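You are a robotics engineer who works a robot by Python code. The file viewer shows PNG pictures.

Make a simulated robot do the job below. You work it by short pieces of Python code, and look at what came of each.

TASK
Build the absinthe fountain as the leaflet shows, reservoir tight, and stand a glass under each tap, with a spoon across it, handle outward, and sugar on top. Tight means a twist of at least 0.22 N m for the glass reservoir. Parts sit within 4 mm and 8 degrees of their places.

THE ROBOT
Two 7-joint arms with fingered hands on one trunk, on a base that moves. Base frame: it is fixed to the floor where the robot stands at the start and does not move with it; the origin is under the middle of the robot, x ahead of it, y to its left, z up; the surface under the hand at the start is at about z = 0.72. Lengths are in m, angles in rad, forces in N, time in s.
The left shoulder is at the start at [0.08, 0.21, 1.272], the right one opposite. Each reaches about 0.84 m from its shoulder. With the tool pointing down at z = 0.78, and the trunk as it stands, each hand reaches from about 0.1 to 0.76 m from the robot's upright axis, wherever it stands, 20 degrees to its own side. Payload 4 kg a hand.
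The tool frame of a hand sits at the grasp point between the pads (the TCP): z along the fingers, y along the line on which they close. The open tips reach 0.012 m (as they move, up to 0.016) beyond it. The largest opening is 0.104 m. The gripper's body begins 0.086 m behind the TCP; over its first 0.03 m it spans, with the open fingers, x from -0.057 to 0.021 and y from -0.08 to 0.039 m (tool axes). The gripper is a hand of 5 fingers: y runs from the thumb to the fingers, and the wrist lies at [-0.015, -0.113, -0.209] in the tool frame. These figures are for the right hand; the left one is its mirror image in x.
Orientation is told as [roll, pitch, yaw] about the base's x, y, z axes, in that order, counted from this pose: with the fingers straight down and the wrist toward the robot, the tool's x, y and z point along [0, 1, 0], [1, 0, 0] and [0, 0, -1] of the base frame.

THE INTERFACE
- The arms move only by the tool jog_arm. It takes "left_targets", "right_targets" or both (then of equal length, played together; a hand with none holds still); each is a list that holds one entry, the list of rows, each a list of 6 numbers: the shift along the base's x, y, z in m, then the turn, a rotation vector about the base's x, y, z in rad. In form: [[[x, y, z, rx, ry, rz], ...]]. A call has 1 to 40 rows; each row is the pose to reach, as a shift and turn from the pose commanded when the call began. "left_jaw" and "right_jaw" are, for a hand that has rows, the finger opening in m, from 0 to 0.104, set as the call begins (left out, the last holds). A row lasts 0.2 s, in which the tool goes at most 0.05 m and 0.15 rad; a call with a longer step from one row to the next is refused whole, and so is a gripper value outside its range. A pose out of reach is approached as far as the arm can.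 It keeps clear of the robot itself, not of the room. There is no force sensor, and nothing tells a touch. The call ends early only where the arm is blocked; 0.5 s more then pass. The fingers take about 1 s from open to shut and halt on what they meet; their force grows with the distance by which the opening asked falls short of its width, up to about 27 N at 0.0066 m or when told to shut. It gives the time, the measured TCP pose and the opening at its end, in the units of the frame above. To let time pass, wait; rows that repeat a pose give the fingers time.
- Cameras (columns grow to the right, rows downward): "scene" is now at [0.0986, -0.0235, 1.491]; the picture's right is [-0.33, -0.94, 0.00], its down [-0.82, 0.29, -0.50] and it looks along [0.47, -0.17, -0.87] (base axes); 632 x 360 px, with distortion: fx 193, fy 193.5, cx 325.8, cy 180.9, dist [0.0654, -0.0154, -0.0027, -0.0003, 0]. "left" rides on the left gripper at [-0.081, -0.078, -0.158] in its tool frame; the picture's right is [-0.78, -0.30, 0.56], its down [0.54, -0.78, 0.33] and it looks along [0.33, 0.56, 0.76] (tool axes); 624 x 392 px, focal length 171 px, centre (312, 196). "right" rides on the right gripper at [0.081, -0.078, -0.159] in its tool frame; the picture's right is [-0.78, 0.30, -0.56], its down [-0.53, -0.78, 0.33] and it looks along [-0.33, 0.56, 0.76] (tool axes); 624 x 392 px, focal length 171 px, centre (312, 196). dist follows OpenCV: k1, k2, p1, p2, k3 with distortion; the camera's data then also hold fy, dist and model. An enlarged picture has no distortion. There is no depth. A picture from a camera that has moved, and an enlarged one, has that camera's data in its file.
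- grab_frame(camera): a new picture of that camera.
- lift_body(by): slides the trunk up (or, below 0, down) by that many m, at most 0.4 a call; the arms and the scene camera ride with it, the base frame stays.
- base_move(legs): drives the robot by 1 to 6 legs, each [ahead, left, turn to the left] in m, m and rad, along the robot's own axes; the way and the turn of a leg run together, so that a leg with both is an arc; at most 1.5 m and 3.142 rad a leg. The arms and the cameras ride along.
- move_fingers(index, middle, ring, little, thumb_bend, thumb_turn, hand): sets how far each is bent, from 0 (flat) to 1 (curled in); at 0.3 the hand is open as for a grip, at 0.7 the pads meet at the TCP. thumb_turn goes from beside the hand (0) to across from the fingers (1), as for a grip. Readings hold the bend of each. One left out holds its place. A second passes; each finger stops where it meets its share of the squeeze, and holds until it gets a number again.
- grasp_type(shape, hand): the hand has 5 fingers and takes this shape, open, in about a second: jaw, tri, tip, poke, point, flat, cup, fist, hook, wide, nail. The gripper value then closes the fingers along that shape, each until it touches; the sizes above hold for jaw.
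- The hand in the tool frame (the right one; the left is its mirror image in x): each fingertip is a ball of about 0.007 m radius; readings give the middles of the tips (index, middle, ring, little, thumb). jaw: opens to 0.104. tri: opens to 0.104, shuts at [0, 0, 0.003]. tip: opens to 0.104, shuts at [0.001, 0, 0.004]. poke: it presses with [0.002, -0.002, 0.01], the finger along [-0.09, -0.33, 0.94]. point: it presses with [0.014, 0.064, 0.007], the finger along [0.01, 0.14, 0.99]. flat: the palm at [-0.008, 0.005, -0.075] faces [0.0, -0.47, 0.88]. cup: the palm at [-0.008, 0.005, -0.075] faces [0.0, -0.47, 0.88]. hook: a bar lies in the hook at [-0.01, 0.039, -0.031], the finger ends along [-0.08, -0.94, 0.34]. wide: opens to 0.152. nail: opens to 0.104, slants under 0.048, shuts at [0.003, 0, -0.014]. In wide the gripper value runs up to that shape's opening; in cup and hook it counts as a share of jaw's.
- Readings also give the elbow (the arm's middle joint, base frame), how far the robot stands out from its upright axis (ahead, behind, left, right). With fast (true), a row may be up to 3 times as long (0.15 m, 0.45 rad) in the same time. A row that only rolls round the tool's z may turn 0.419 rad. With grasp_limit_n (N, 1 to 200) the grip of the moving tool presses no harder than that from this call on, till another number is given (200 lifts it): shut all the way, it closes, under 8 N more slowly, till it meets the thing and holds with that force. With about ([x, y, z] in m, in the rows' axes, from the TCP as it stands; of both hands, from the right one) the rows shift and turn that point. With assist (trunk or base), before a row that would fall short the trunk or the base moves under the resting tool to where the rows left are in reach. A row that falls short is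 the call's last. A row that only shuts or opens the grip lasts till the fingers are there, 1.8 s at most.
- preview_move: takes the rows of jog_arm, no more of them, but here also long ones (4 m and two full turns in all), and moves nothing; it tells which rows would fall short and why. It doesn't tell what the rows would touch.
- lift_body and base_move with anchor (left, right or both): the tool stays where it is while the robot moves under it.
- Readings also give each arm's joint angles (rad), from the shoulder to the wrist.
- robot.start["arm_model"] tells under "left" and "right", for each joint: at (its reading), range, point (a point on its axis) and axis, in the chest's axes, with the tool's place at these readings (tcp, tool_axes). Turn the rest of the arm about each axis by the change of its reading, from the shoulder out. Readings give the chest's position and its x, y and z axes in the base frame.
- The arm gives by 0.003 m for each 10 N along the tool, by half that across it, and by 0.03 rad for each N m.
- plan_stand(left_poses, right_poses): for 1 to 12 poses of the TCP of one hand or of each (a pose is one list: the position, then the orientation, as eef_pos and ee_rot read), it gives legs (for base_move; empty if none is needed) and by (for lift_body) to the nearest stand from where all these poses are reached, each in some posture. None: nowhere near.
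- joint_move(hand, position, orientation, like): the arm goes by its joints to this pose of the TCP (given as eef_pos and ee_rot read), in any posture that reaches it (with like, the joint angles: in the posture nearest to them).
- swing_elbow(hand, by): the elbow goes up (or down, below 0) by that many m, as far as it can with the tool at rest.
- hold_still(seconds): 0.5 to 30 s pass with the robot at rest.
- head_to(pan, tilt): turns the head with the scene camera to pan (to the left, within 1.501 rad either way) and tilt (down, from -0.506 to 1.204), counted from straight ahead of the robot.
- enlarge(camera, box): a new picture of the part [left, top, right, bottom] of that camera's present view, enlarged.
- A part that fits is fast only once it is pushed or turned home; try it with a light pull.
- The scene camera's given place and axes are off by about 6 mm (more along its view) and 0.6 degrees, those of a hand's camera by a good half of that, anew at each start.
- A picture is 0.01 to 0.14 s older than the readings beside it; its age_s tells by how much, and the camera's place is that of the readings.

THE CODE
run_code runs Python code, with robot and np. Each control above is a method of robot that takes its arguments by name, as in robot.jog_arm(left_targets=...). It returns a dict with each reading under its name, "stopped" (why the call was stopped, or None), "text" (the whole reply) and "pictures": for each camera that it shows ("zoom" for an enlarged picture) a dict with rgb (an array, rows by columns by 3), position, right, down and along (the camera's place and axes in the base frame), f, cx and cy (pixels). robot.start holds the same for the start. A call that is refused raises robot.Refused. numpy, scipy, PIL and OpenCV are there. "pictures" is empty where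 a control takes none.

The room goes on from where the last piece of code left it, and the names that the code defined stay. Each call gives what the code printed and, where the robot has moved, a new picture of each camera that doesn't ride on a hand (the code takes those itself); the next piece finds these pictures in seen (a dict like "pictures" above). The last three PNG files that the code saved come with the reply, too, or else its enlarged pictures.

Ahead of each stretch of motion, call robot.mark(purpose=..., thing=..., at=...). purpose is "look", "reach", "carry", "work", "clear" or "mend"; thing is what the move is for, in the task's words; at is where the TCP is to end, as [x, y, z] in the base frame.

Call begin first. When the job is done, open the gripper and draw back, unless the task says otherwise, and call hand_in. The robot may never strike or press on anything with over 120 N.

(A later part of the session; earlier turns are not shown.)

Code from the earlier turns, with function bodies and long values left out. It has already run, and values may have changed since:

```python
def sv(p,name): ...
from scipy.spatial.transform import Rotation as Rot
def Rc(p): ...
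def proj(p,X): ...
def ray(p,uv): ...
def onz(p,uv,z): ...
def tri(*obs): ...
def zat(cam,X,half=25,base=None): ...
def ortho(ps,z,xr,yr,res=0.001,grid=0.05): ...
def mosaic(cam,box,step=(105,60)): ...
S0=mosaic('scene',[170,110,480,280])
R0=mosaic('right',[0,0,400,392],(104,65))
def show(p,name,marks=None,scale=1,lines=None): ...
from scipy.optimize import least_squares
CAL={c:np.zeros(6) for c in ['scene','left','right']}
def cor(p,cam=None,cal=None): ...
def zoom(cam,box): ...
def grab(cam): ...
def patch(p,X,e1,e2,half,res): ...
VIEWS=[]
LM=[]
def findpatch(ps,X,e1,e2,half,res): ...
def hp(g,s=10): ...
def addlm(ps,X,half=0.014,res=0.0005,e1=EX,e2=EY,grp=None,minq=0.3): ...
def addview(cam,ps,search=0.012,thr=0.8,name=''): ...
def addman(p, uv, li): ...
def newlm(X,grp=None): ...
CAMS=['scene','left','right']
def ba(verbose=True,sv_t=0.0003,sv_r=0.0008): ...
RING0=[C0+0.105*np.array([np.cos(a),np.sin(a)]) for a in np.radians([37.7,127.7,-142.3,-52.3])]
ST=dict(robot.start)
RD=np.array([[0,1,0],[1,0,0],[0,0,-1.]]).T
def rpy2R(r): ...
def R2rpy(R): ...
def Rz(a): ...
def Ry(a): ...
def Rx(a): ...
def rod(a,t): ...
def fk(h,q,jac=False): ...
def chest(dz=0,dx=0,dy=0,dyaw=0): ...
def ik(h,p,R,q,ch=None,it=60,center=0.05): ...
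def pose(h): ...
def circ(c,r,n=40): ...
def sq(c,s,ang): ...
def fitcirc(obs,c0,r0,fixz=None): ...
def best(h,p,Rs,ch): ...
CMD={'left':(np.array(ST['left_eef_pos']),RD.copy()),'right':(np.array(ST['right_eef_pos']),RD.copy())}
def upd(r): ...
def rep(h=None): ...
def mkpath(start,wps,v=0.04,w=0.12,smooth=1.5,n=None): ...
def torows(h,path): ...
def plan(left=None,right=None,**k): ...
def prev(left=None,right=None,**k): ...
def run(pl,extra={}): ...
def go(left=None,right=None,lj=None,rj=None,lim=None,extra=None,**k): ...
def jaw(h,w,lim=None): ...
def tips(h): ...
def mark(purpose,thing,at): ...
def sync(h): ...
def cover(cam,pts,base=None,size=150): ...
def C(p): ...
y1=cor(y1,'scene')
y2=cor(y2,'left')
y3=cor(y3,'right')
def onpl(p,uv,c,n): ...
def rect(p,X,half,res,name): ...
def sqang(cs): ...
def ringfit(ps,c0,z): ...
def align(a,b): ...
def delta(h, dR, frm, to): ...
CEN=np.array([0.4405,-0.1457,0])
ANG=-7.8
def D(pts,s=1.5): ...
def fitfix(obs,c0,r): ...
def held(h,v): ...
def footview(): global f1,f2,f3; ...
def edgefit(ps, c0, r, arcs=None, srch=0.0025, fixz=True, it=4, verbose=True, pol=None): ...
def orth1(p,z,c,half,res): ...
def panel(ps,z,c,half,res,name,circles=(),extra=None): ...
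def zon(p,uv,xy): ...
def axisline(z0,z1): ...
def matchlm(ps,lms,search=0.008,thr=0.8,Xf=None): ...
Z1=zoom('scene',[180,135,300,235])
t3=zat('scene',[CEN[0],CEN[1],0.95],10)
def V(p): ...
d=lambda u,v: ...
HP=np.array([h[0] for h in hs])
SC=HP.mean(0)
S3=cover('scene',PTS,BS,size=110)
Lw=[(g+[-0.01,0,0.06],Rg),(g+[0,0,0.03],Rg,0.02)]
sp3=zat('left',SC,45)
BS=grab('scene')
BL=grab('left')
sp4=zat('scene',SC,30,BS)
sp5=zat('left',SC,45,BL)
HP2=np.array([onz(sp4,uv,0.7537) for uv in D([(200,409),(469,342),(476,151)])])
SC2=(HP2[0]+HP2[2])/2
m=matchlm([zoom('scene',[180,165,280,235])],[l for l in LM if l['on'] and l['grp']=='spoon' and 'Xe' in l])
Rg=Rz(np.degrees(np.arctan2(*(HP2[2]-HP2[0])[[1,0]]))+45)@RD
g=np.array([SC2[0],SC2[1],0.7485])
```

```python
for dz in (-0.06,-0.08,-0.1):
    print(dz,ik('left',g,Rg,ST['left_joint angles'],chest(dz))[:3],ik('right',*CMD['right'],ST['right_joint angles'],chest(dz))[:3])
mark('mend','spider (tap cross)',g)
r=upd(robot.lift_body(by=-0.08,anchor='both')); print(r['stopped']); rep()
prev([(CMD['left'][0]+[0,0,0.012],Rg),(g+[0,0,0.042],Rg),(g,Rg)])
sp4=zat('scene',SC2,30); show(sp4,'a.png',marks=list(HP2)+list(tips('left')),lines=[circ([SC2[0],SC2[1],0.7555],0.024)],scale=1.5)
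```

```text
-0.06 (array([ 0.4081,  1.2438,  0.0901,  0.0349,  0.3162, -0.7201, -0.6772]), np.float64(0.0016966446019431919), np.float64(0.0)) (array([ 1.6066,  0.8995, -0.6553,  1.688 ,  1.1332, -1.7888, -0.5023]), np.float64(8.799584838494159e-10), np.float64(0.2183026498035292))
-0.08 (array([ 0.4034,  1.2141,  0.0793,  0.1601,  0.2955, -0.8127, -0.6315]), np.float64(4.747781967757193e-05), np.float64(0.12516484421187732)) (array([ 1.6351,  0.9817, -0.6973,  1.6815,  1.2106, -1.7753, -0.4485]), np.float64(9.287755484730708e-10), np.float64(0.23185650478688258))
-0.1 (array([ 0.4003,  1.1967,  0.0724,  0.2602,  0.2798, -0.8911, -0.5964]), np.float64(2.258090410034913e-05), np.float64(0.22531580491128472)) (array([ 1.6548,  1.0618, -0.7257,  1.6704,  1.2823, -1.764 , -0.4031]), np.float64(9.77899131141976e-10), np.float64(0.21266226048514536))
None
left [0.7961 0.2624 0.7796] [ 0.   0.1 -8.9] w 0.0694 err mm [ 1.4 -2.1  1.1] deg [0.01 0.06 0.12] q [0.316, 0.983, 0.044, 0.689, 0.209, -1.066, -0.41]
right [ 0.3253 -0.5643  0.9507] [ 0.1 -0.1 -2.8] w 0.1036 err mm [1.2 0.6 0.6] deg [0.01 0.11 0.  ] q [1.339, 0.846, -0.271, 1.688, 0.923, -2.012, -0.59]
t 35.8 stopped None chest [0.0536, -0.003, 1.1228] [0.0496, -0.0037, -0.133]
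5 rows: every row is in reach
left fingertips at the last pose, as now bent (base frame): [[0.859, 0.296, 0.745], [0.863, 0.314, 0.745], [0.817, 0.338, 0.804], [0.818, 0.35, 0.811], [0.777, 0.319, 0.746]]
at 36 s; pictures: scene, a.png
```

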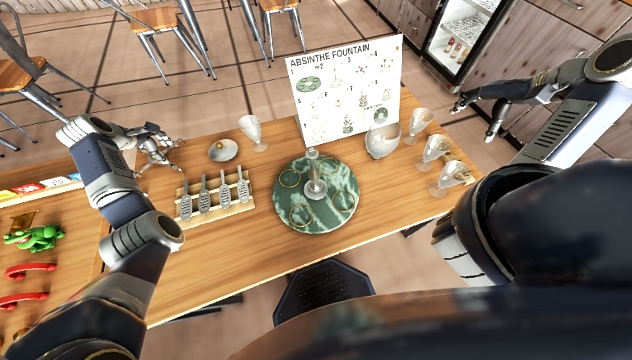

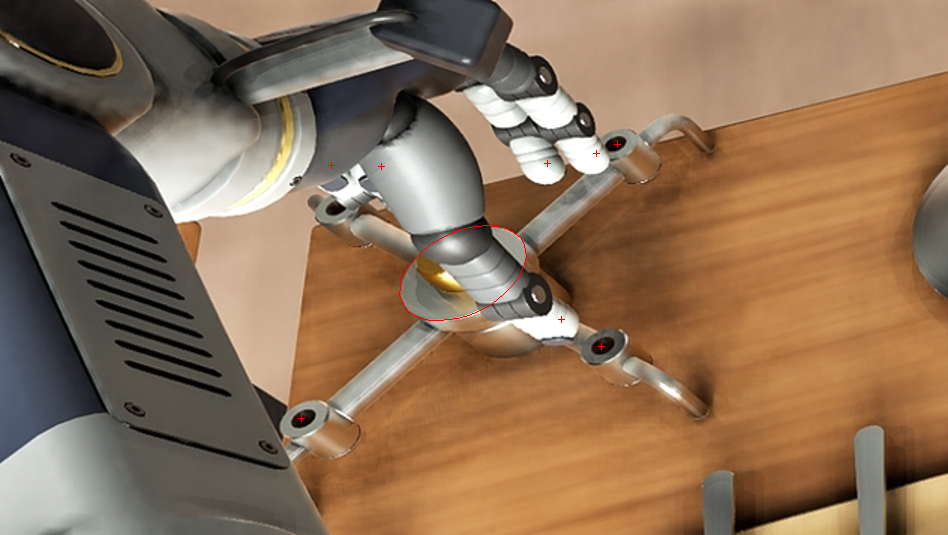

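```python
mark('reach','spider (tap cross)',g)
c=CMD['left'][0]
go([(c+[0.005,0.012,0.012],Rg),(g+[0,0,0.04],Rg),(g+[0,0,0.025],Rg)],v=0.02); rep('left')
sp5=zat('left',SC2,45); show(sp5,'a.png',marks=list(HP2)+list(tips('left')),lines=[circ([SC2[0],SC2[1],0.7555],0.024)])
sp4=zat('scene',SC2,30); show(sp4,'b.png',marks=list(HP2)+list(tips('left')),lines=[circ([SC2[0],SC2[1],0.7555],0.024)])
```

```text
left [0.82   0.311  0.7729] [ 0.   0.1 -9.6] w 0.0694 err mm [ 1.4 -2.  -0.6] deg [0.02 0.11 0.35] q [0.396, 1.187, 0.072, 0.29, 0.271, -0.908, -0.578]
t 37.4 stopped None chest [0.0537, -0.0028, 1.1228] [0.0496, -0.0037, -0.133]
at 37 s; pictures: scene, a.png, b.png
```

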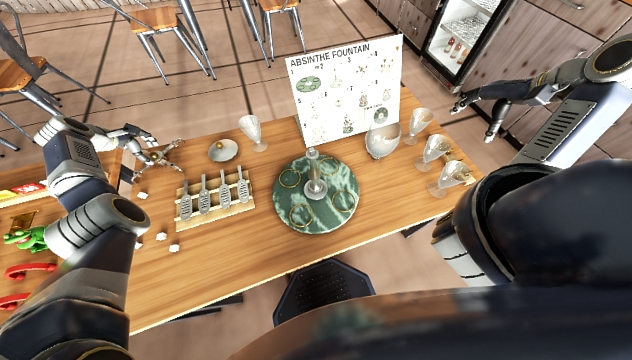

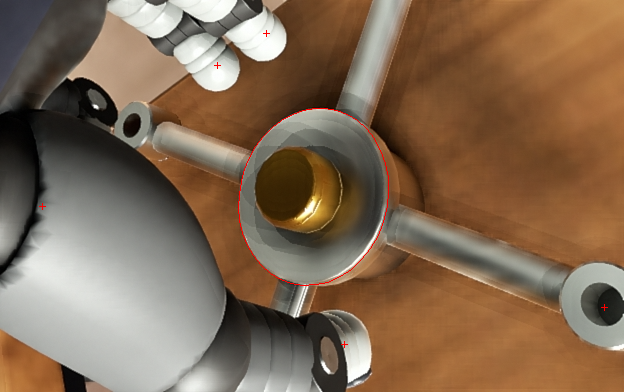

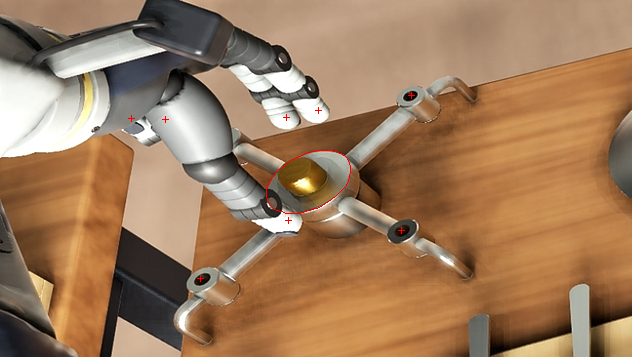

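```python
go([(g+[-0.001,0.0018,0.0],Rg)],v=0.012); rep('left')
jaw('left',0.0,lim=20); rep('left'); print(ST['left_fingertips'],tips('left'))
sp5=zat('left',SC2,60); show(sp5,'a.png',marks=list(HP2)+list(tips('left')),lines=[circ([SC2[0],SC2[1],0.7555],0.024)])
sp4=zat('scene',SC2,30); show(sp4,'b.png',marks=list(HP2)+list(tips('left')),lines=[circ([SC2[0],SC2[1],0.7555],0.024)])
```

```text
left [0.8185 0.3138 0.7478] [ 0.   0.1 -9.6] w 0.0694 err mm [ 0.9 -1.  -0.7] deg [0.02 0.11 0.35] q [0.403, 1.192, 0.084, 0.201, 0.284, -0.829, -0.621]
t 38.7 stopped None chest [0.0537, -0.0028, 1.1228] [0.0496, -0.0037, -0.133]
left [0.8181 0.3118 0.7483] [-0.1  0.3 -9.6] w 0.0386 err mm [ 0.5 -3.  -0.2] deg [-0.06  0.3   0.35] q [0.401, 1.183, 0.082, 0.216, 0.283, -0.838, -0.616]
t 41.0 stopped None chest [0.054, -0.0036, 1.1228] [0.0496, -0.0037, -0.133]
[[-0.0082, 0.0282, 0.0036], [0.009, 0.027, 0.0045], [0.0245, -0.0068, -0.0624], [0.0353, -0.0075, -0.0677], [-0.0002, -0.0254, 0.0029]] [[0.8445 0.299  0.7446]
 [0.8462 0.3162 0.7436]
 [0.8158 0.3372 0.8107]
 [0.817  0.3479 0.816 ]
 [0.793  0.3158 0.7455]]
at 41 s; pictures: scene, a.png, b.png
```

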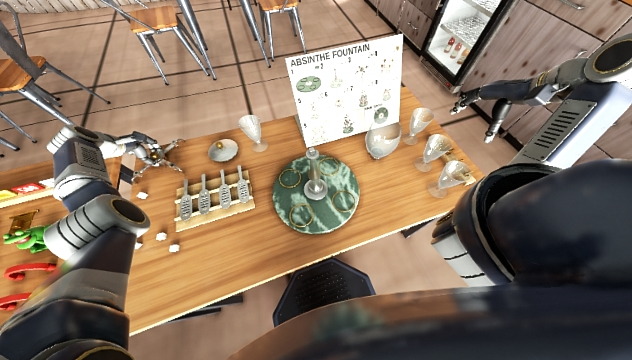

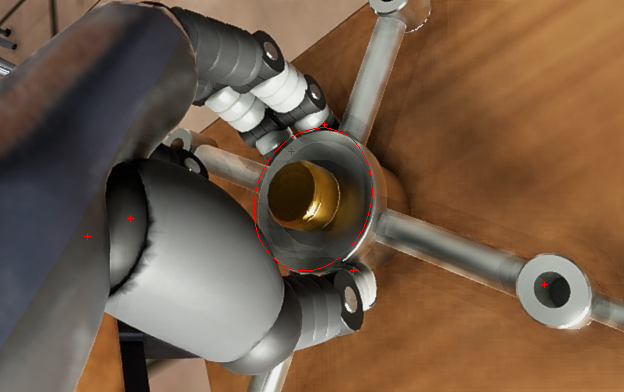

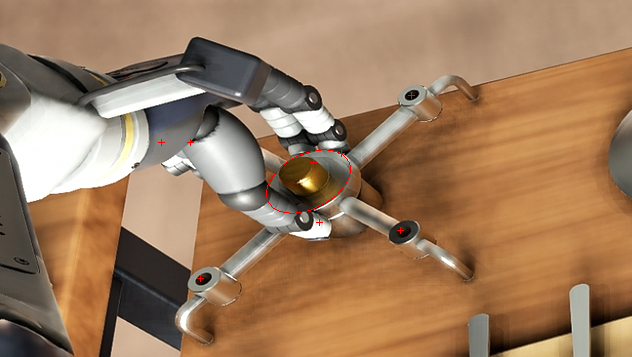

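```python
pG,RG_=pose('left')
c,R=CMD['left']
Rp=Rz(2.0)@R
tgt=np.array([CEN[0],CEN[1],0.9587+0.026+0.012])
mark('carry','spider (tap cross)',tgt)
go([(c+[-0.004,-0.002,0.03],R),(c+[-0.03,-0.03,0.07],R)],v=0.02); print(ST['left_width'],ST['left_fingertips'])
p0={h:pose(h)[0] for h in CMD}
r=upd(robot.lift_body(by=0.148))
for h in CMD: CMD[h]=(CMD[h][0]+pose(h)[0]-p0[h],CMD[h][1])
rep()
Lw=[([0.56,0.0,1.03],Rp),(tgt+[0.0,0.0,0.02],Rp),(tgt,Rp,0.015)]
prev(Lw)
show(grab('left'),'a.png')
```

```text
0.0379 [[-0.0082, 0.0282, 0.0036], [0.009, 0.027, 0.0045], [0.0251, -0.0049, -0.0649], [0.0365, -0.0055, -0.0695], [-0.0002, -0.0254, 0.0029]]
left [0.7891 0.2836 0.9668] [-0.1  0.2 -9.5] w 0.0379 err mm [ 0.3 -0.6  0.7] deg [-0.08  0.19  0.47] q [0.358, 1.019, 0.045, 0.77, 0.227, -1.197, -0.442]
right [ 0.3246 -0.5645  1.0969] [ 0.1 -0.1 -2.8] w 0.1036 err mm [1.5 0.9 0.2] deg [0.01 0.11 0.  ] q [1.346, 0.855, -0.274, 1.689, 0.934, -2.016, -0.583]
t 45.7 stopped None chest [0.0545, -0.0042, 1.2672] [0.0496, -0.0037, -0.133]
17 rows: every row is in reach
left fingertips at the last pose, as now bent (base frame): [[0.467, -0.158, 0.993], [0.469, -0.14, 0.993], [0.439, -0.12, 1.062], [0.44, -0.108, 1.067], [0.415, -0.142, 0.994]]
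at 46 s; pictures: scene, a.png
```

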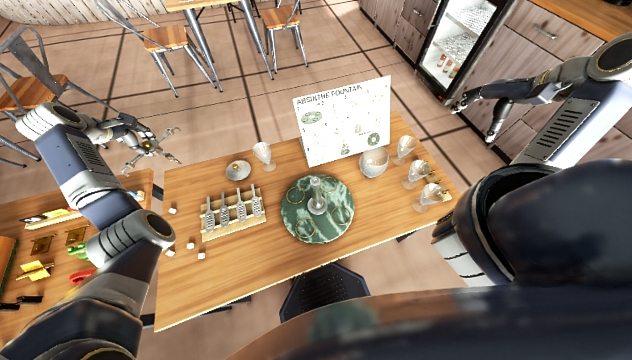

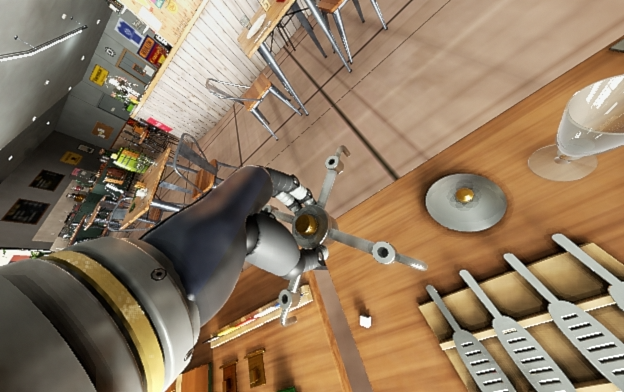

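```python
pL,RL=pose('left')
MOD=np.array([[0.0778*np.cos(a),0.0778*np.sin(a),0] for a in np.radians([125,-145,-55,35])]+[[0,0,0.0138]])
Xs=pL+RL@RG_.T@(MOD+SC2-pG).T if False else (pL+(MOD+SC2-pG)@(RL@RG_.T).T)
BL=grab('left');BS=grab('scene')
h1=zoom('left',[270,145,410,233]); h2=zoom('left',[270,222,410,310]); h3=zat('scene',Xs[4],30,BS)
for f,n in zip([h1,h2,h3],'abc'): show(f,n+'.png',marks=Xs,scale=1.5); print(np.round((proj(f,Xs)+.5)*1.5-.5))
```

```text
[[  85. 1023.]
 [ 736.  723.]
 [ 413.  117.]
 [ -21.  434.]
 [ 209.  523.]]
[[  85.  508.]
 [ 736.  209.]
 [ 413. -398.]
 [ -21.  -81.]
 [ 209.    9.]]
[[310. 452.]
 [645. 376.]
 [665. 157.]
 [356. 222.]
 [467. 273.]]
at 46 s; pictures: a.png, b.png, c.png
```

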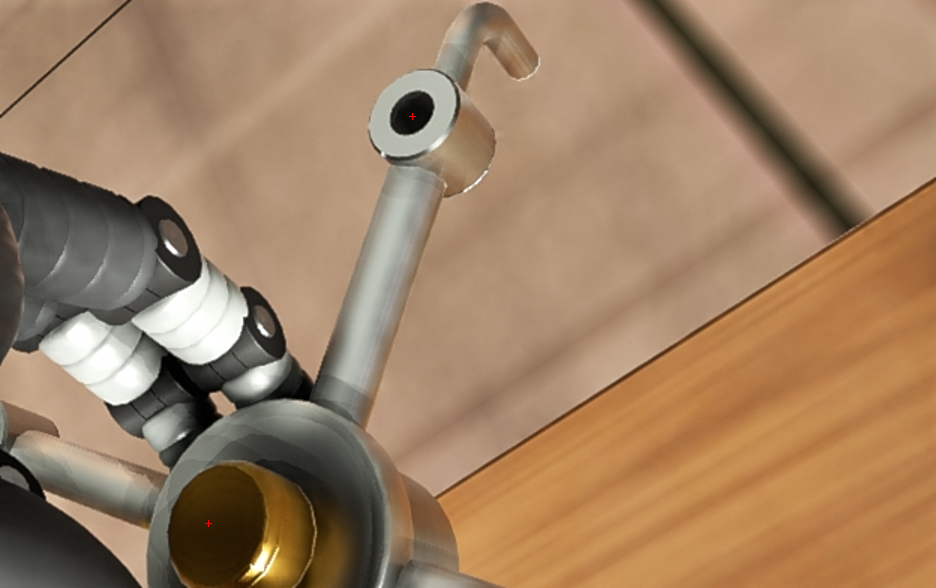

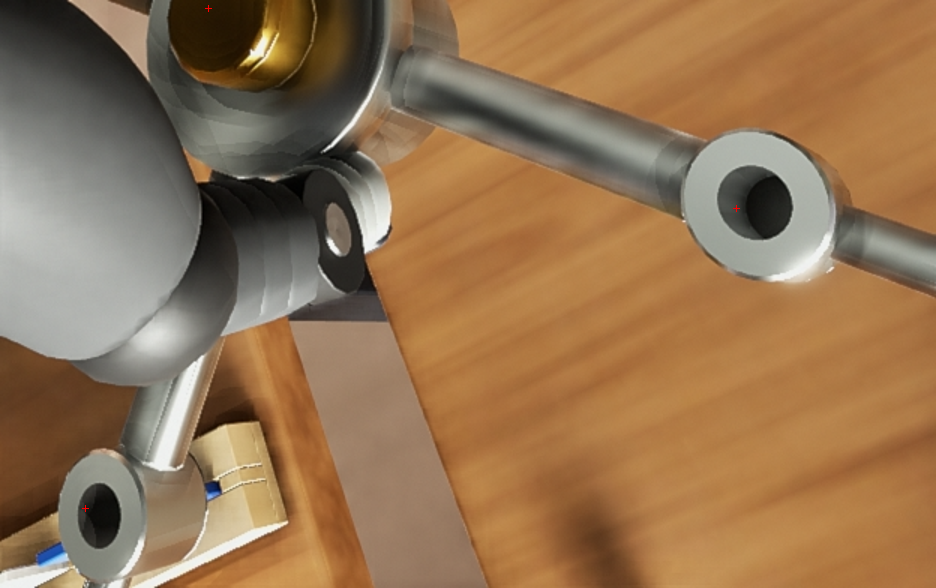

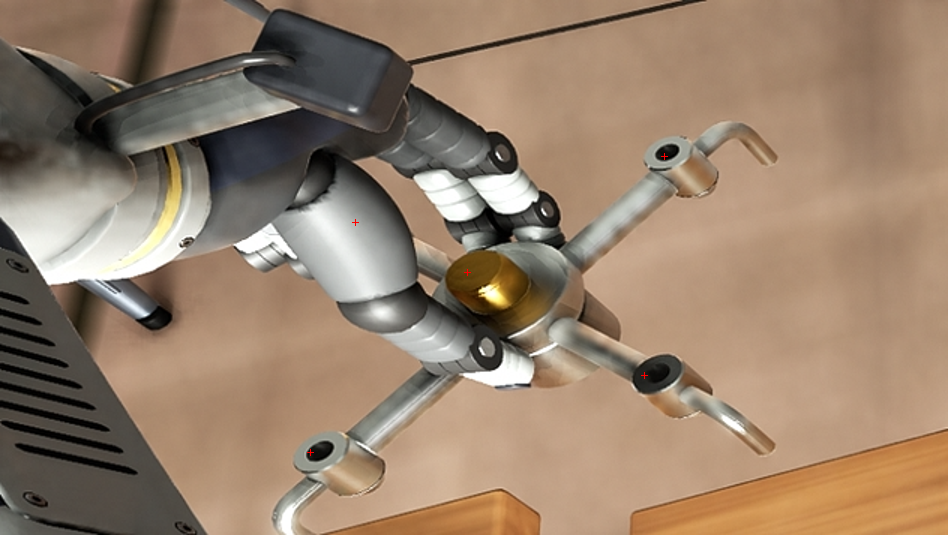

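```python
def fitpose(model,obs,t0,R0,wrot=None):
    def f(x):
        X=model@(Rot.from_rotvec(x[3:]).as_matrix()@R0).T+x[:3]; e=[]
        for p,i,uv in obs:
            o,dd=ray(p,uv); v=X[i]-o; e+=list((v-dd*(v@dd))*1000)
        if wrot is not None: e+=list(x[3:]*wrot)
        return np.array(e)
    s=least_squares(f,np.concatenate([t0,[0,0,0]]),x_scale=[.001]*3+[.01]*3); r=s.fun[:3*len(obs)].reshape(-1,3)
    return s.x[:3],Rot.from_rotvec(s.x[3:]).as_matrix()@R0,np.round(np.linalg.norm(r,axis=1),2)
SM=np.array([[0.0778*np.cos(a),0.0778*np.sin(a),0] for a in np.radians([135,-135,-45,45])]+[[0,0,0.0138]])
d=lambda u,v:D([(u,v)])[0]
t_,R_,e_=fitpose(SM,[(h1,2,d(412,112)),(h1,4,d(216,522)),(h2,1,d(755,202)),(h2,0,d(99,516)),(h3,0,d(319,451)),(h3,1,d(657,373)),(h3,2,d(667,153)),(h3,4,d(474,271))],Xs[:4].mean(0),Rz(-10))
print(t_,np.degrees(Rot.from_matrix(R_).as_euler('xyz')),e_)
spH=(RL.T@(t_-pL),RL.T@R_); print(spH[0])
def toolfor(H,t,R): 
    Rt=R@H[1].T; return np.array(t)-Rt@H[0],Rt
ZH=0.9417+0.0312   # hole plane when seated
w=toolfor(spH,[CEN[0],CEN[1],ZH+0.017+0.008],Rz(ANG-90)); print(w[0],np.degrees(R2rpy(w[1])))
Lw=[([0.56,0.02,1.03],Rz(-55)@RD),(w[0]+[0.0,0.0,0.02],w[1]),(w[0],w[1],0.015)]
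prev(Lw)
mark('carry','spider (tap cross)',w[0])
go(Lw); rep('left')
BL=grab('left');BS=grab('scene')
pL,RL=pose('left'); Xs=pL+RL@spH[0]+SM@(RL@spH[1]).T
h3=zat('scene',Xs[4]-[0,0,0.03],26,BS); show(h3,'a.png',marks=Xs,scale=1.5); show(BL,'b.png',scale=1.5)
```

```text
[0.7887 0.2828 0.973 ] [ 0.7728 -0.9862 -8.8223] [0.6  0.45 0.96 0.31 0.67 0.51 0.45 0.59]
[-0.0008 -0.0003 -0.0062]
[ 0.4412 -0.146   0.9917] [ -0.8993   1.1486 -98.5045]
19 rows: every row is in reach
left fingertips at the last pose, as now bent (base frame): [[0.428, -0.172, 0.988], [0.446, -0.174, 0.988], [0.468, -0.146, 1.057], [0.48, -0.147, 1.062], [0.445, -0.12, 0.99]]
left [ 0.4419 -0.1454  0.9935] [ -0.9   1.1 -98.2] w 0.0373 err mm [0.7 0.6 1.8] deg [-0.06  0.03  0.3 ] q [-0.281, 0.644, -0.304, 1.576, 0.724, -1.754, -0.712]
t 50.4 stopped None chest [0.0534, -0.0054, 1.2673] [0.0496, -0.0037, -0.133]
at 50 s; pictures: scene, a.png, b.png
```

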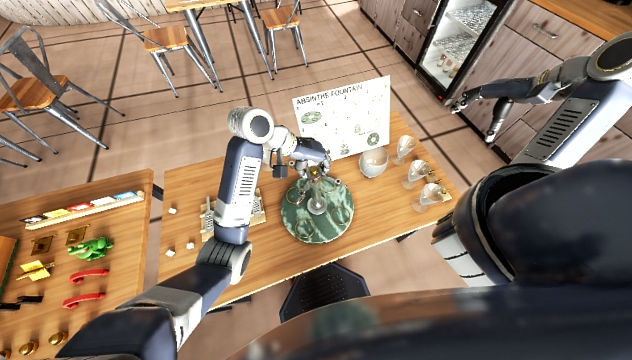

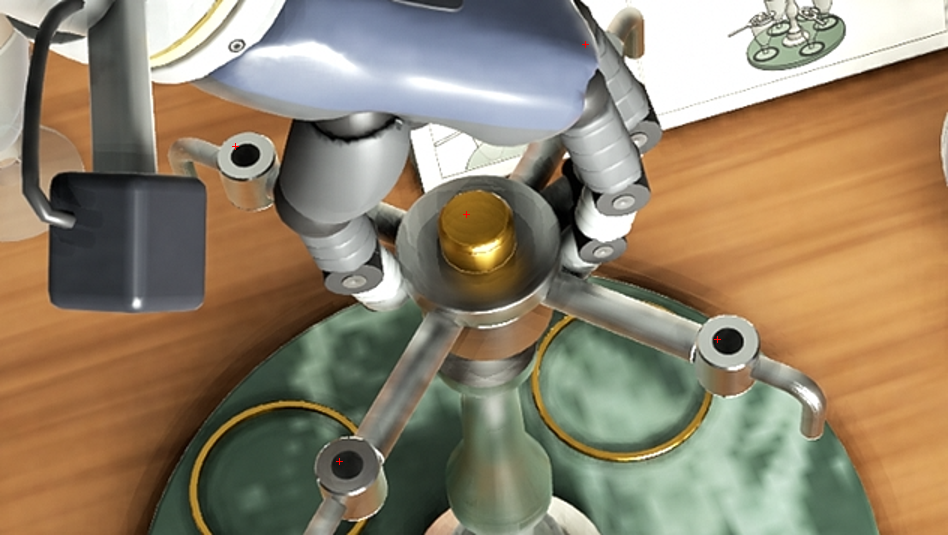

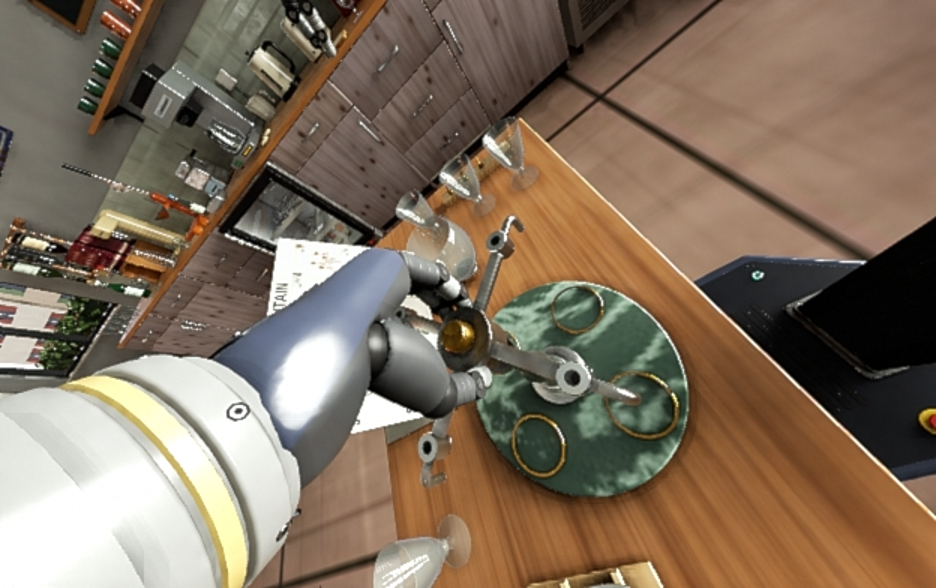

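```python
def reg(cam,base=None,size=None,grps=('marble',None),search=0.006,full=False):
    base=base or grab(cam)
    pts=[l['X'] for l in LM if l['on'] and l['grp'] in grps and 'Xe' in l]
    ps=cover(cam,pts,base,size=size or (110 if cam=='scene' else 150))
    n=addview(cam,ps,search) if ps else 0
    if n: 
        ba(False,0.0007,0.002); print(cam,n,'dv',np.round(VIEWS[-1]['dv']*1000,1))
    else: print(cam,'no landmarks')
    return ps
reg('left',BL); reg('scene',BS)
for c in CAMS: print(c,CAL[c]*1000)
h1=zoom('left',[270,145,410,233]); h2=zoom('left',[270,222,410,310]); h3=zat('scene',Xs[4]-[0,0,0.015],22,BS)
for f,n in zip([h1,h2,h3],'abc'): show(V(f),n+'.png',marks=Xs,scale=1.5,lines=[circ([CEN[0],CEN[1],0.9417],0.0168)])
```

```text
left 41 dv [ 0.7 -0.1  0.2  1.  -0.4 -1. ]
scene 85 dv [-0.1  0.   0.1 -0.1 -0.   0. ]
scene [-4.469  -4.1756  0.7454 -6.9001 -1.9677  2.2064]
left [ 2.4058 -0.3745 -0.2249  4.2918 -1.2947 -2.0194]
right [ 2.0727 -0.0873  3.1061 -5.0307 -2.2934  4.8214]
at 50 s; pictures: a.png, b.png, c.png
```

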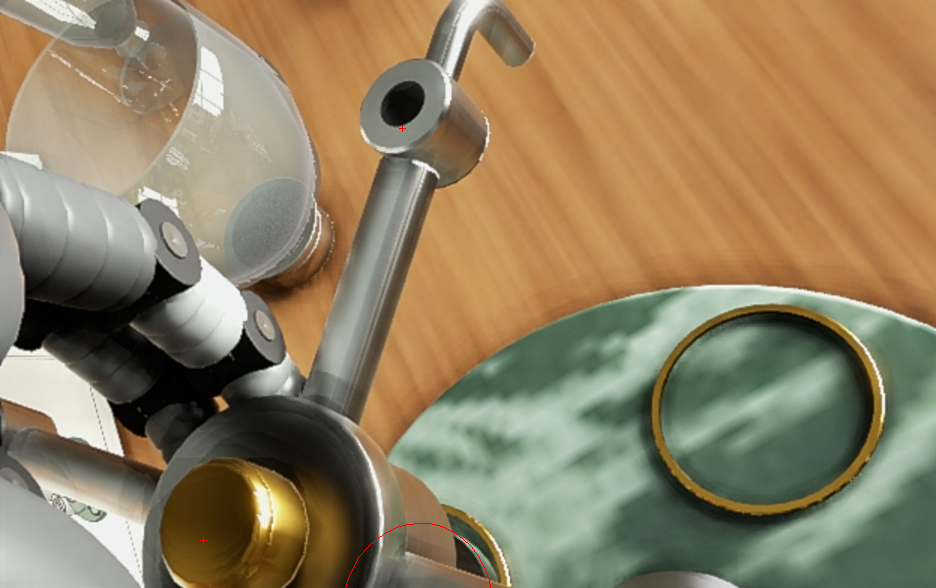

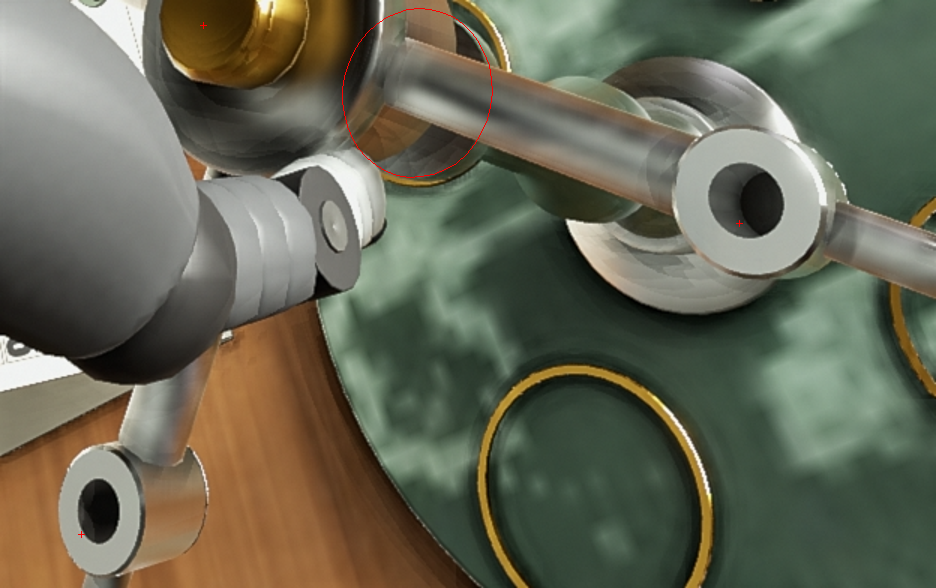

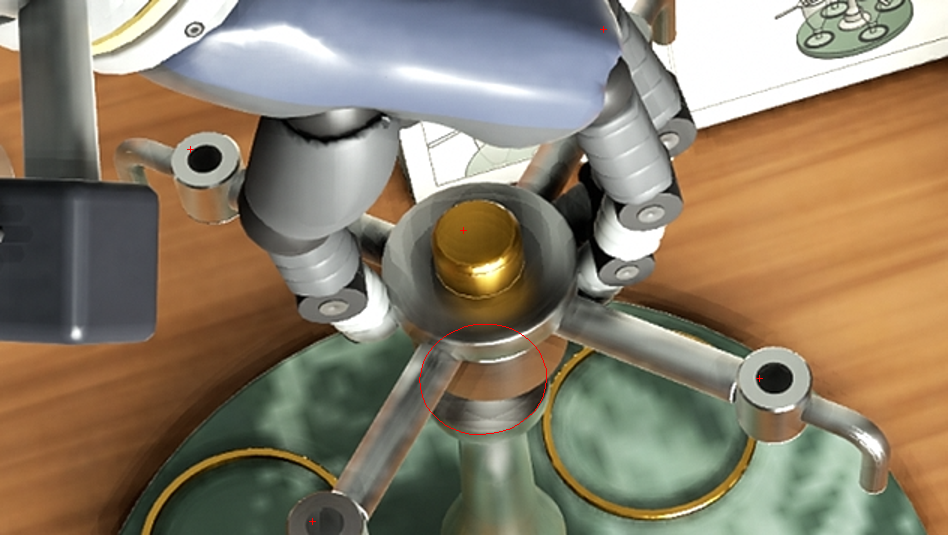

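```python
d=lambda u,v:D([(u,v)])[0]
H1,H2,H3=V(h1),V(h2),V(h3)
t_,R_,e_=fitpose(SM,[(H1,2,d(402,103)),(H1,4,d(208,518)),(H2,1,d(746,200)),(H2,0,d(98,510)),(H3,0,d(205,158)),(H3,1,d(326,524)),(H3,2,d(774,378)),(H3,4,d(475,231))],Xs[:4].mean(0),Rz(-98))
print(t_,np.degrees(Rot.from_matrix(R_).as_euler('xyz')),e_)
print('stem top old pic',onz(V(t3),d(464,229),0.9587),'peg',tri((V(y1),(320,151)),(V(y2),(358,185)),(V(y3),(327,162))))
RG=np.array([np.mean([ringfit([V(p) for p in ps],c+[-0.001,-0.002],0.740) for ps in (S0,R0)],0)[:2] for c in RING0]); print(RG.mean(0))
q1=zat('scene',[CEN[0],CEN[1],0.94],10,BS); q2=zat('left',[CEN[0],CEN[1],0.94],32,BL)
panel([V(t3),V(q1),V(q2)],0.9417,CEN,0.03,0.000125,'a.png',[0.0168])
panel([V(q1),V(q2)],t_[2]-0.0312,CEN,0.03,0.000125,'b.png',[0.02])
```

```text
[ 0.4385 -0.1473  1.0002] [ -1.6363  -0.991  -97.6449] [0.11 0.38 0.54 0.35 0.16 0.31 0.12 0.42]
stem top old pic [ 0.4408 -0.1466  0.9587] peg (array([ 0.4408, -0.1467,  0.7688]), [0.0003, 0.0005, 0.0002])
[ 0.4411 -0.1465]
at 50 s; pictures: a.png, b.png
```

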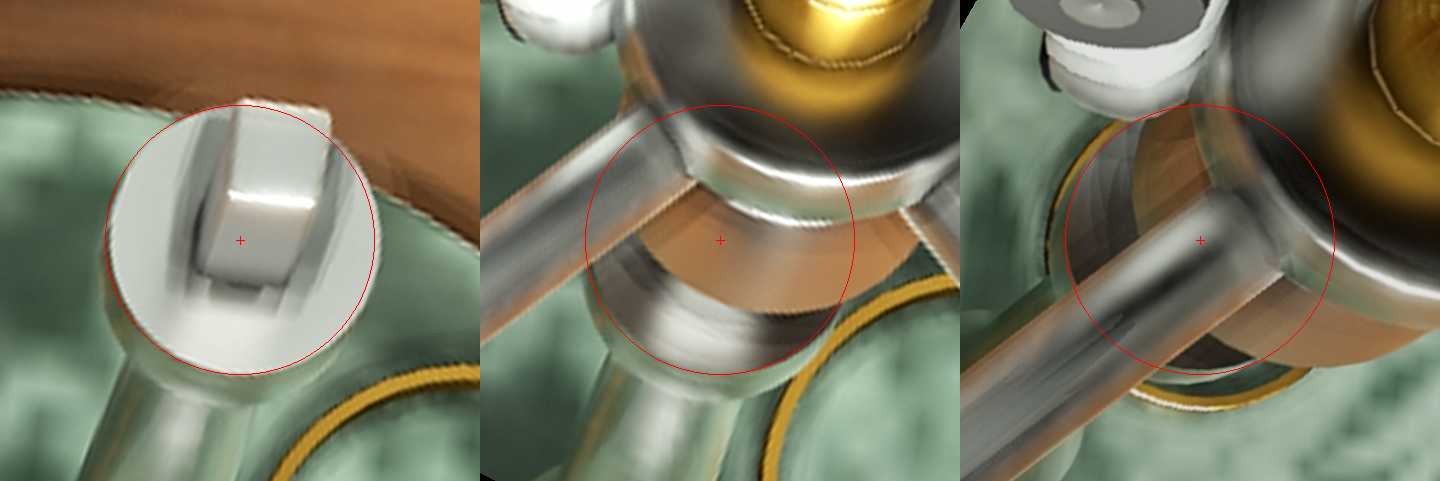

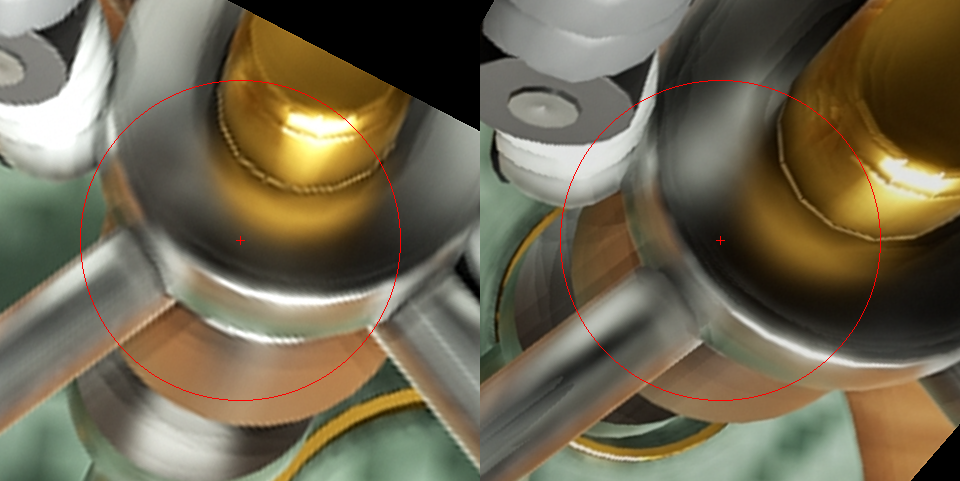

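```python
CEN=np.array([0.4409,-0.1465,0])
bot=t_+R_@[0,0,-0.0312]
w=delta('left',Rz(ANG-90)@R_.T,bot,[CEN[0],CEN[1],0.9612])
go([w],v=0.005,w=0.02); rep('left')
def spview():
    global h1,h2,h3,q1,q2,BL,BS
    BL=grab('left');BS=grab('scene'); reg('left',BL,grps=('marble',))
    q1=zat('scene',[CEN[0],CEN[1],0.955],10,BS); q2=zat('left',[CEN[0],CEN[1],0.96],32,BL)
    h3=zat('scene',[CEN[0],CEN[1],0.985],22,BS)
spview()
panel([V(q1),V(q2)],0.9612,CEN,0.03,0.000125,'a.png',[0.02])
Xs=np.array([CEN[0],CEN[1],0.9612+0.0312])+SM@Rz(ANG-90).T
show(V(h3),'b.png',marks=Xs,scale=1.5); h2=zoom('left',[270,222,410,310]); show(V(h2),'c.png',marks=Xs,scale=1.5)
```

```text
left [ 0.4442 -0.1448  0.9856] [  0.2   2.1 -98.6] w 0.0373 err mm [0.4 0.2 1.6] deg [0.03 0.49 0.01] q [-0.278, 0.634, -0.319, 1.571, 0.702, -1.738, -0.733]
t 51.5 stopped None chest [0.0534, -0.0054, 1.2673] [0.0496, -0.0037, -0.133]
left 32 dv [-0.1 -0.2  0.5  0.9 -0.4  0.2]
at 52 s; pictures: scene, a.png, b.png, c.png
```

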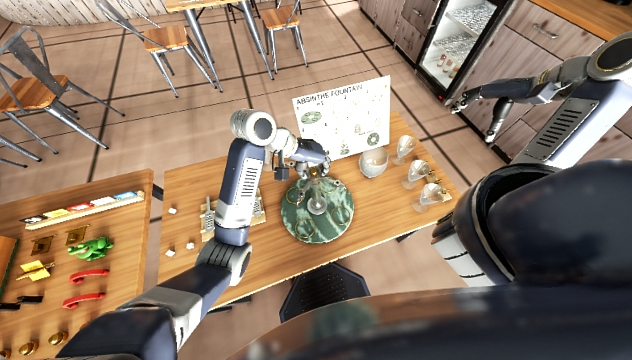

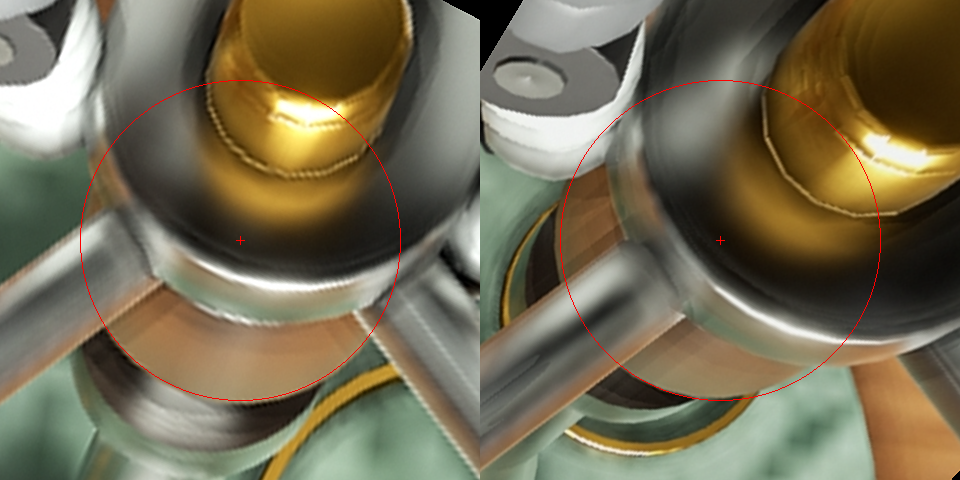

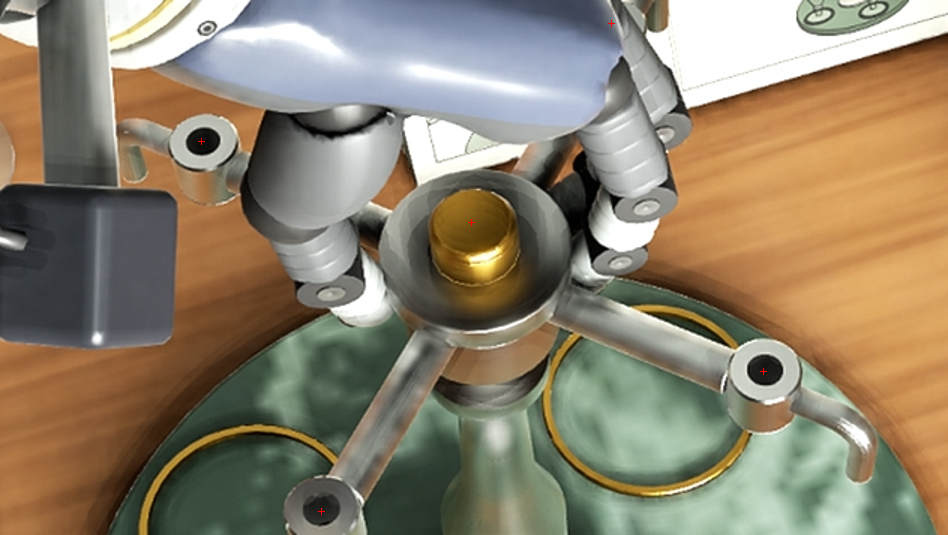

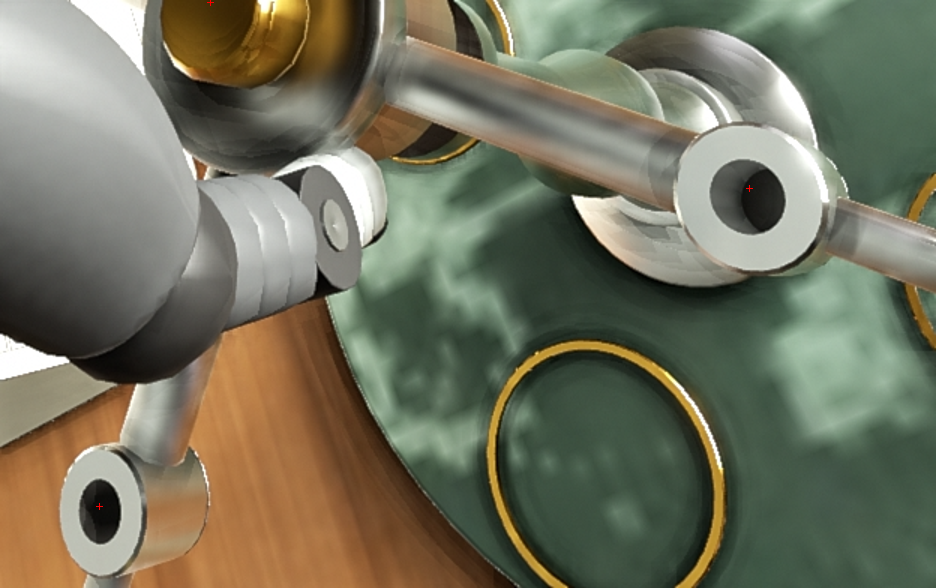

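```python
c,R=CMD['left']; e0=pose('left')[0]-c
mark('carry','spider (tap cross)',c+[0,0,-0.0195])
go([(c+[0,0,-0.008],R)],v=0.004); rep('left')
if (pose('left')[0]-CMD['left'][0]-e0)[2]<0.002:
    go([(c+[0,0,-0.0235],R)],v=0.005); rep('left')
h3=zat('scene',[CEN[0],CEN[1],0.965],22)
Xs=np.array([CEN[0],CEN[1],ZH])+SM@Rz(ANG-90).T
show(V(h3),'b.png',marks=Xs,scale=1.5); print(ST['left_fingertips'])
```

```text
left [ 0.4435 -0.1459  0.9768] [  0.2   2.1 -98.5] w 0.0373 err mm [-0.3 -0.9  0.8] deg [0.03 0.49 0.13] q [-0.276, 0.618, -0.323, 1.562, 0.695, -1.719, -0.747]
t 52.6 stopped None chest [0.0535, -0.0054, 1.2673] [0.0496, -0.0037, -0.133]
left [ 0.4443 -0.1458  0.9646] [  0.3   2.  -98.5] w 0.0371 err mm [ 0.5 -0.8  4.1] deg [-0.1   0.4   0.12] q [-0.272, 0.593, -0.326, 1.546, 0.686, -1.686, -0.771]
t 54.1 stopped None chest [0.0529, -0.005, 1.2674] [0.0496, -0.0037, -0.133]
[[-0.0095, 0.0257, 0.0027], [0.0086, 0.0267, 0.0027], [0.0249, -0.0041, -0.0659], [0.0373, -0.0061, -0.0706], [-0.0003, -0.0248, 0.0015]]
at 54 s; pictures: scene, b.png
```

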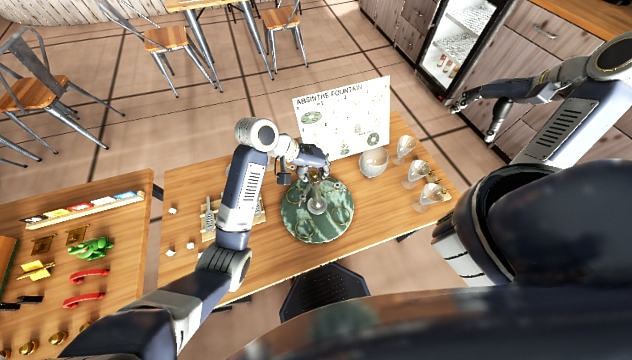

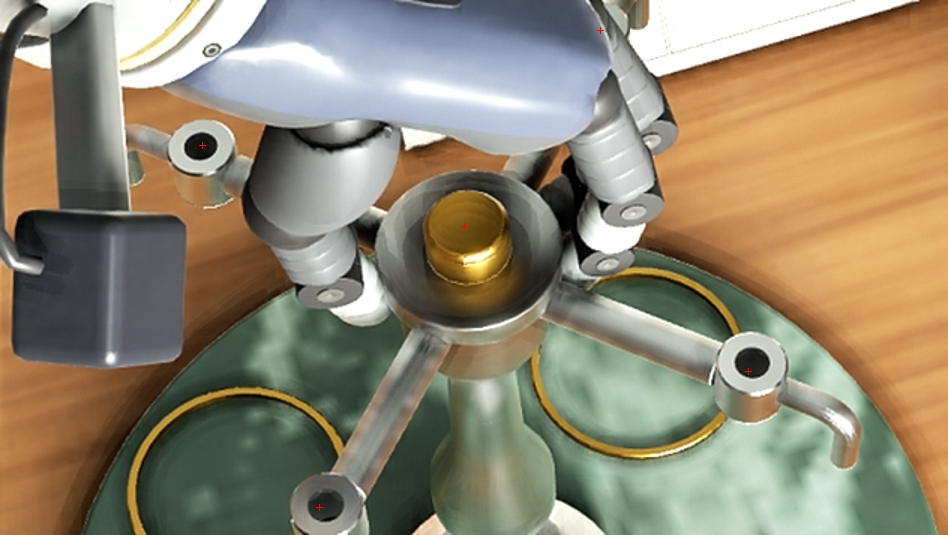

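```python
BR=grab('right');BS=grab('scene')
k1=zat('scene',[0.33,-0.63,0.76],28,BS); k2=zat('right',[0.33,-0.63,0.76],45,BR)
show(k1,'a.png',scale=1.5); show(k2,'b.png',scale=1.5)
```

```text
at 54 s; pictures: a.png, b.png
```

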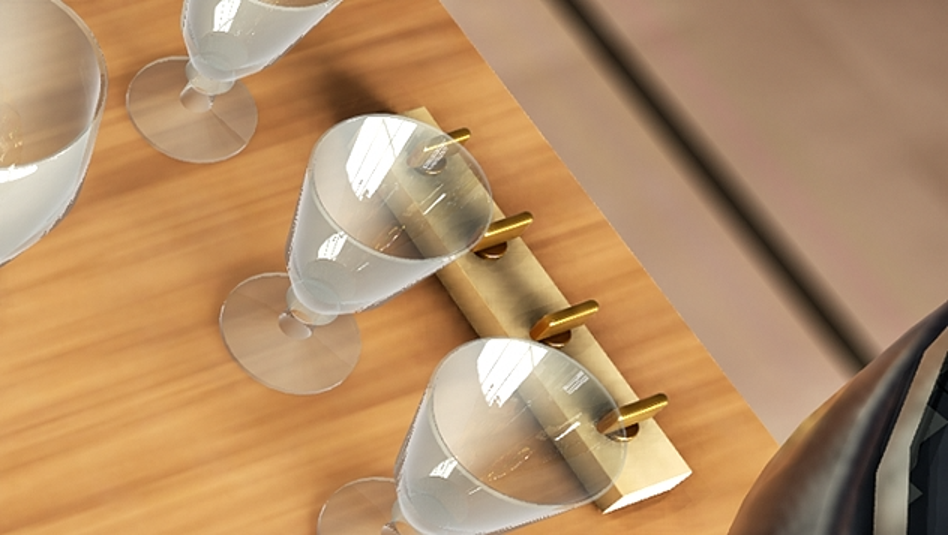

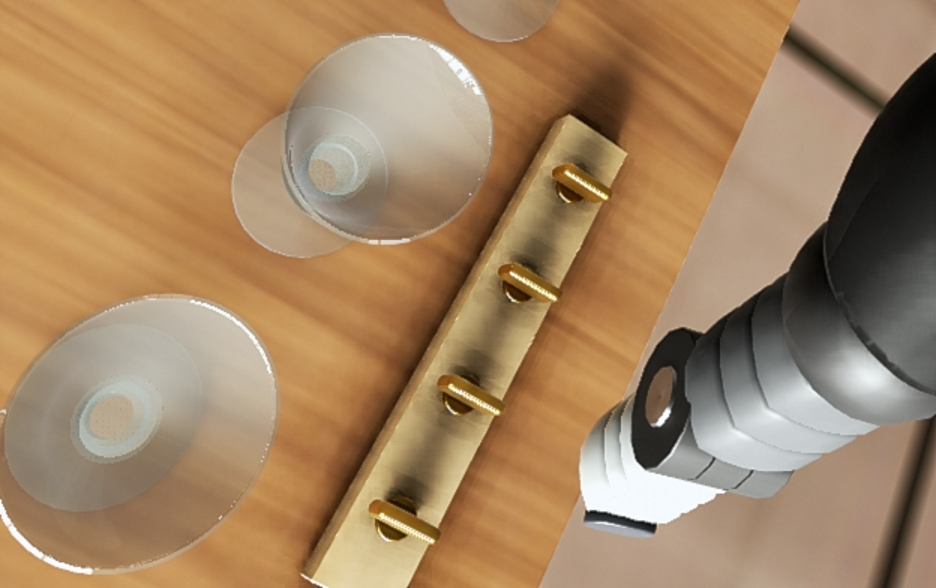

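```python
d=lambda u,v:D([(u,v)])[0]
reg('right',BR)
K1,K2=V(k1),V(k2)
for a_,b_ in zip([(470,133),(532,217),(598,306),(667,400)],[(611,196),(559,297),(504,410),(440,538)]): print(tri((K1,d(*a_)),(K2,d(*b_))))
print('rack corner',tri((K1,d(425,107)),(K2,d(627,155))))
rimB=fitcirc([(K1,D([(310,160),(345,120),(400,116),(470,150),(493,205),(470,247),(400,259),(340,232)])),(K2,D([(286,140),(320,65),(400,34),(470,75),(493,140),(465,210),(390,243),(310,205)]))],[0.35,-0.56,0.86],0.037); print('rim B',rimB)
rimC=fitcirc([(K1,D([(428,385),(460,345),(520,338),(595,378),(627,440),(605,490),(530,508),(460,465)])),(K2,D([(50,345),(160,294),(250,330),(279,410),(235,505),(100,573),(15,530)]))],[0.25,-0.535,0.86],0.037); print('rim C',rimC)
ftB=fitcirc([(K1,D([(220,320),(245,280),(260,378),(310,393),(352,378),(360,345)])),(K2,D([(232,185),(260,125),(310,106),(250,235),(305,257),(387,180)]))],[0.35,-0.56,0.725],0.032); print('foot B',ftB)
```

```text
right 80 dv [ 0.4  0.5  0.2  1.2  0.  -1.2]
(array([ 0.3931, -0.6773,  0.7592]), [0.0006, 0.0006])
(array([ 0.3433, -0.6698,  0.7597]), [0.0004, 0.0004])
(array([ 0.2943, -0.6648,  0.7576]), [0.0005, 0.0005])
(array([ 0.2448, -0.6586,  0.7565]), [0.0005, 0.0005])
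rack corner (array([ 0.4213, -0.6861,  0.7388]), [0.0, 0.0])
rim B (array([ 0.3563, -0.5578,  0.8463,  0.0362]), array([ 0.5,  0.2, -0.4,  1.1,  0.4, -0.1, -0.2,  0.9, -0.3, -0.2,  0.5, -1.3, -0.5,  0.3,  0. , -0.8, -0. ]))
rim C (array([ 0.251 , -0.5283,  0.8472,  0.0364]), array([ 0.5,  0.3, -0.1, -0.3,  0.5, -0.1,  1. , -1. , -0.3,  0.3, -0.4,  0.3, -0.7,  0.2, -0.4, -0. ]))
foot B (array([ 0.3557, -0.5563,  0.7255,  0.0321]), array([ 0.4, -0.2, -0.8,  0.4,  1.6, -0.8, -0.5,  0.5,  0.1, -0.3, -0.3, -0.1,  0. ]))
at 54 s; pictures: 382_zoom.png, 383_zoom.png, 384_zoom.png
```

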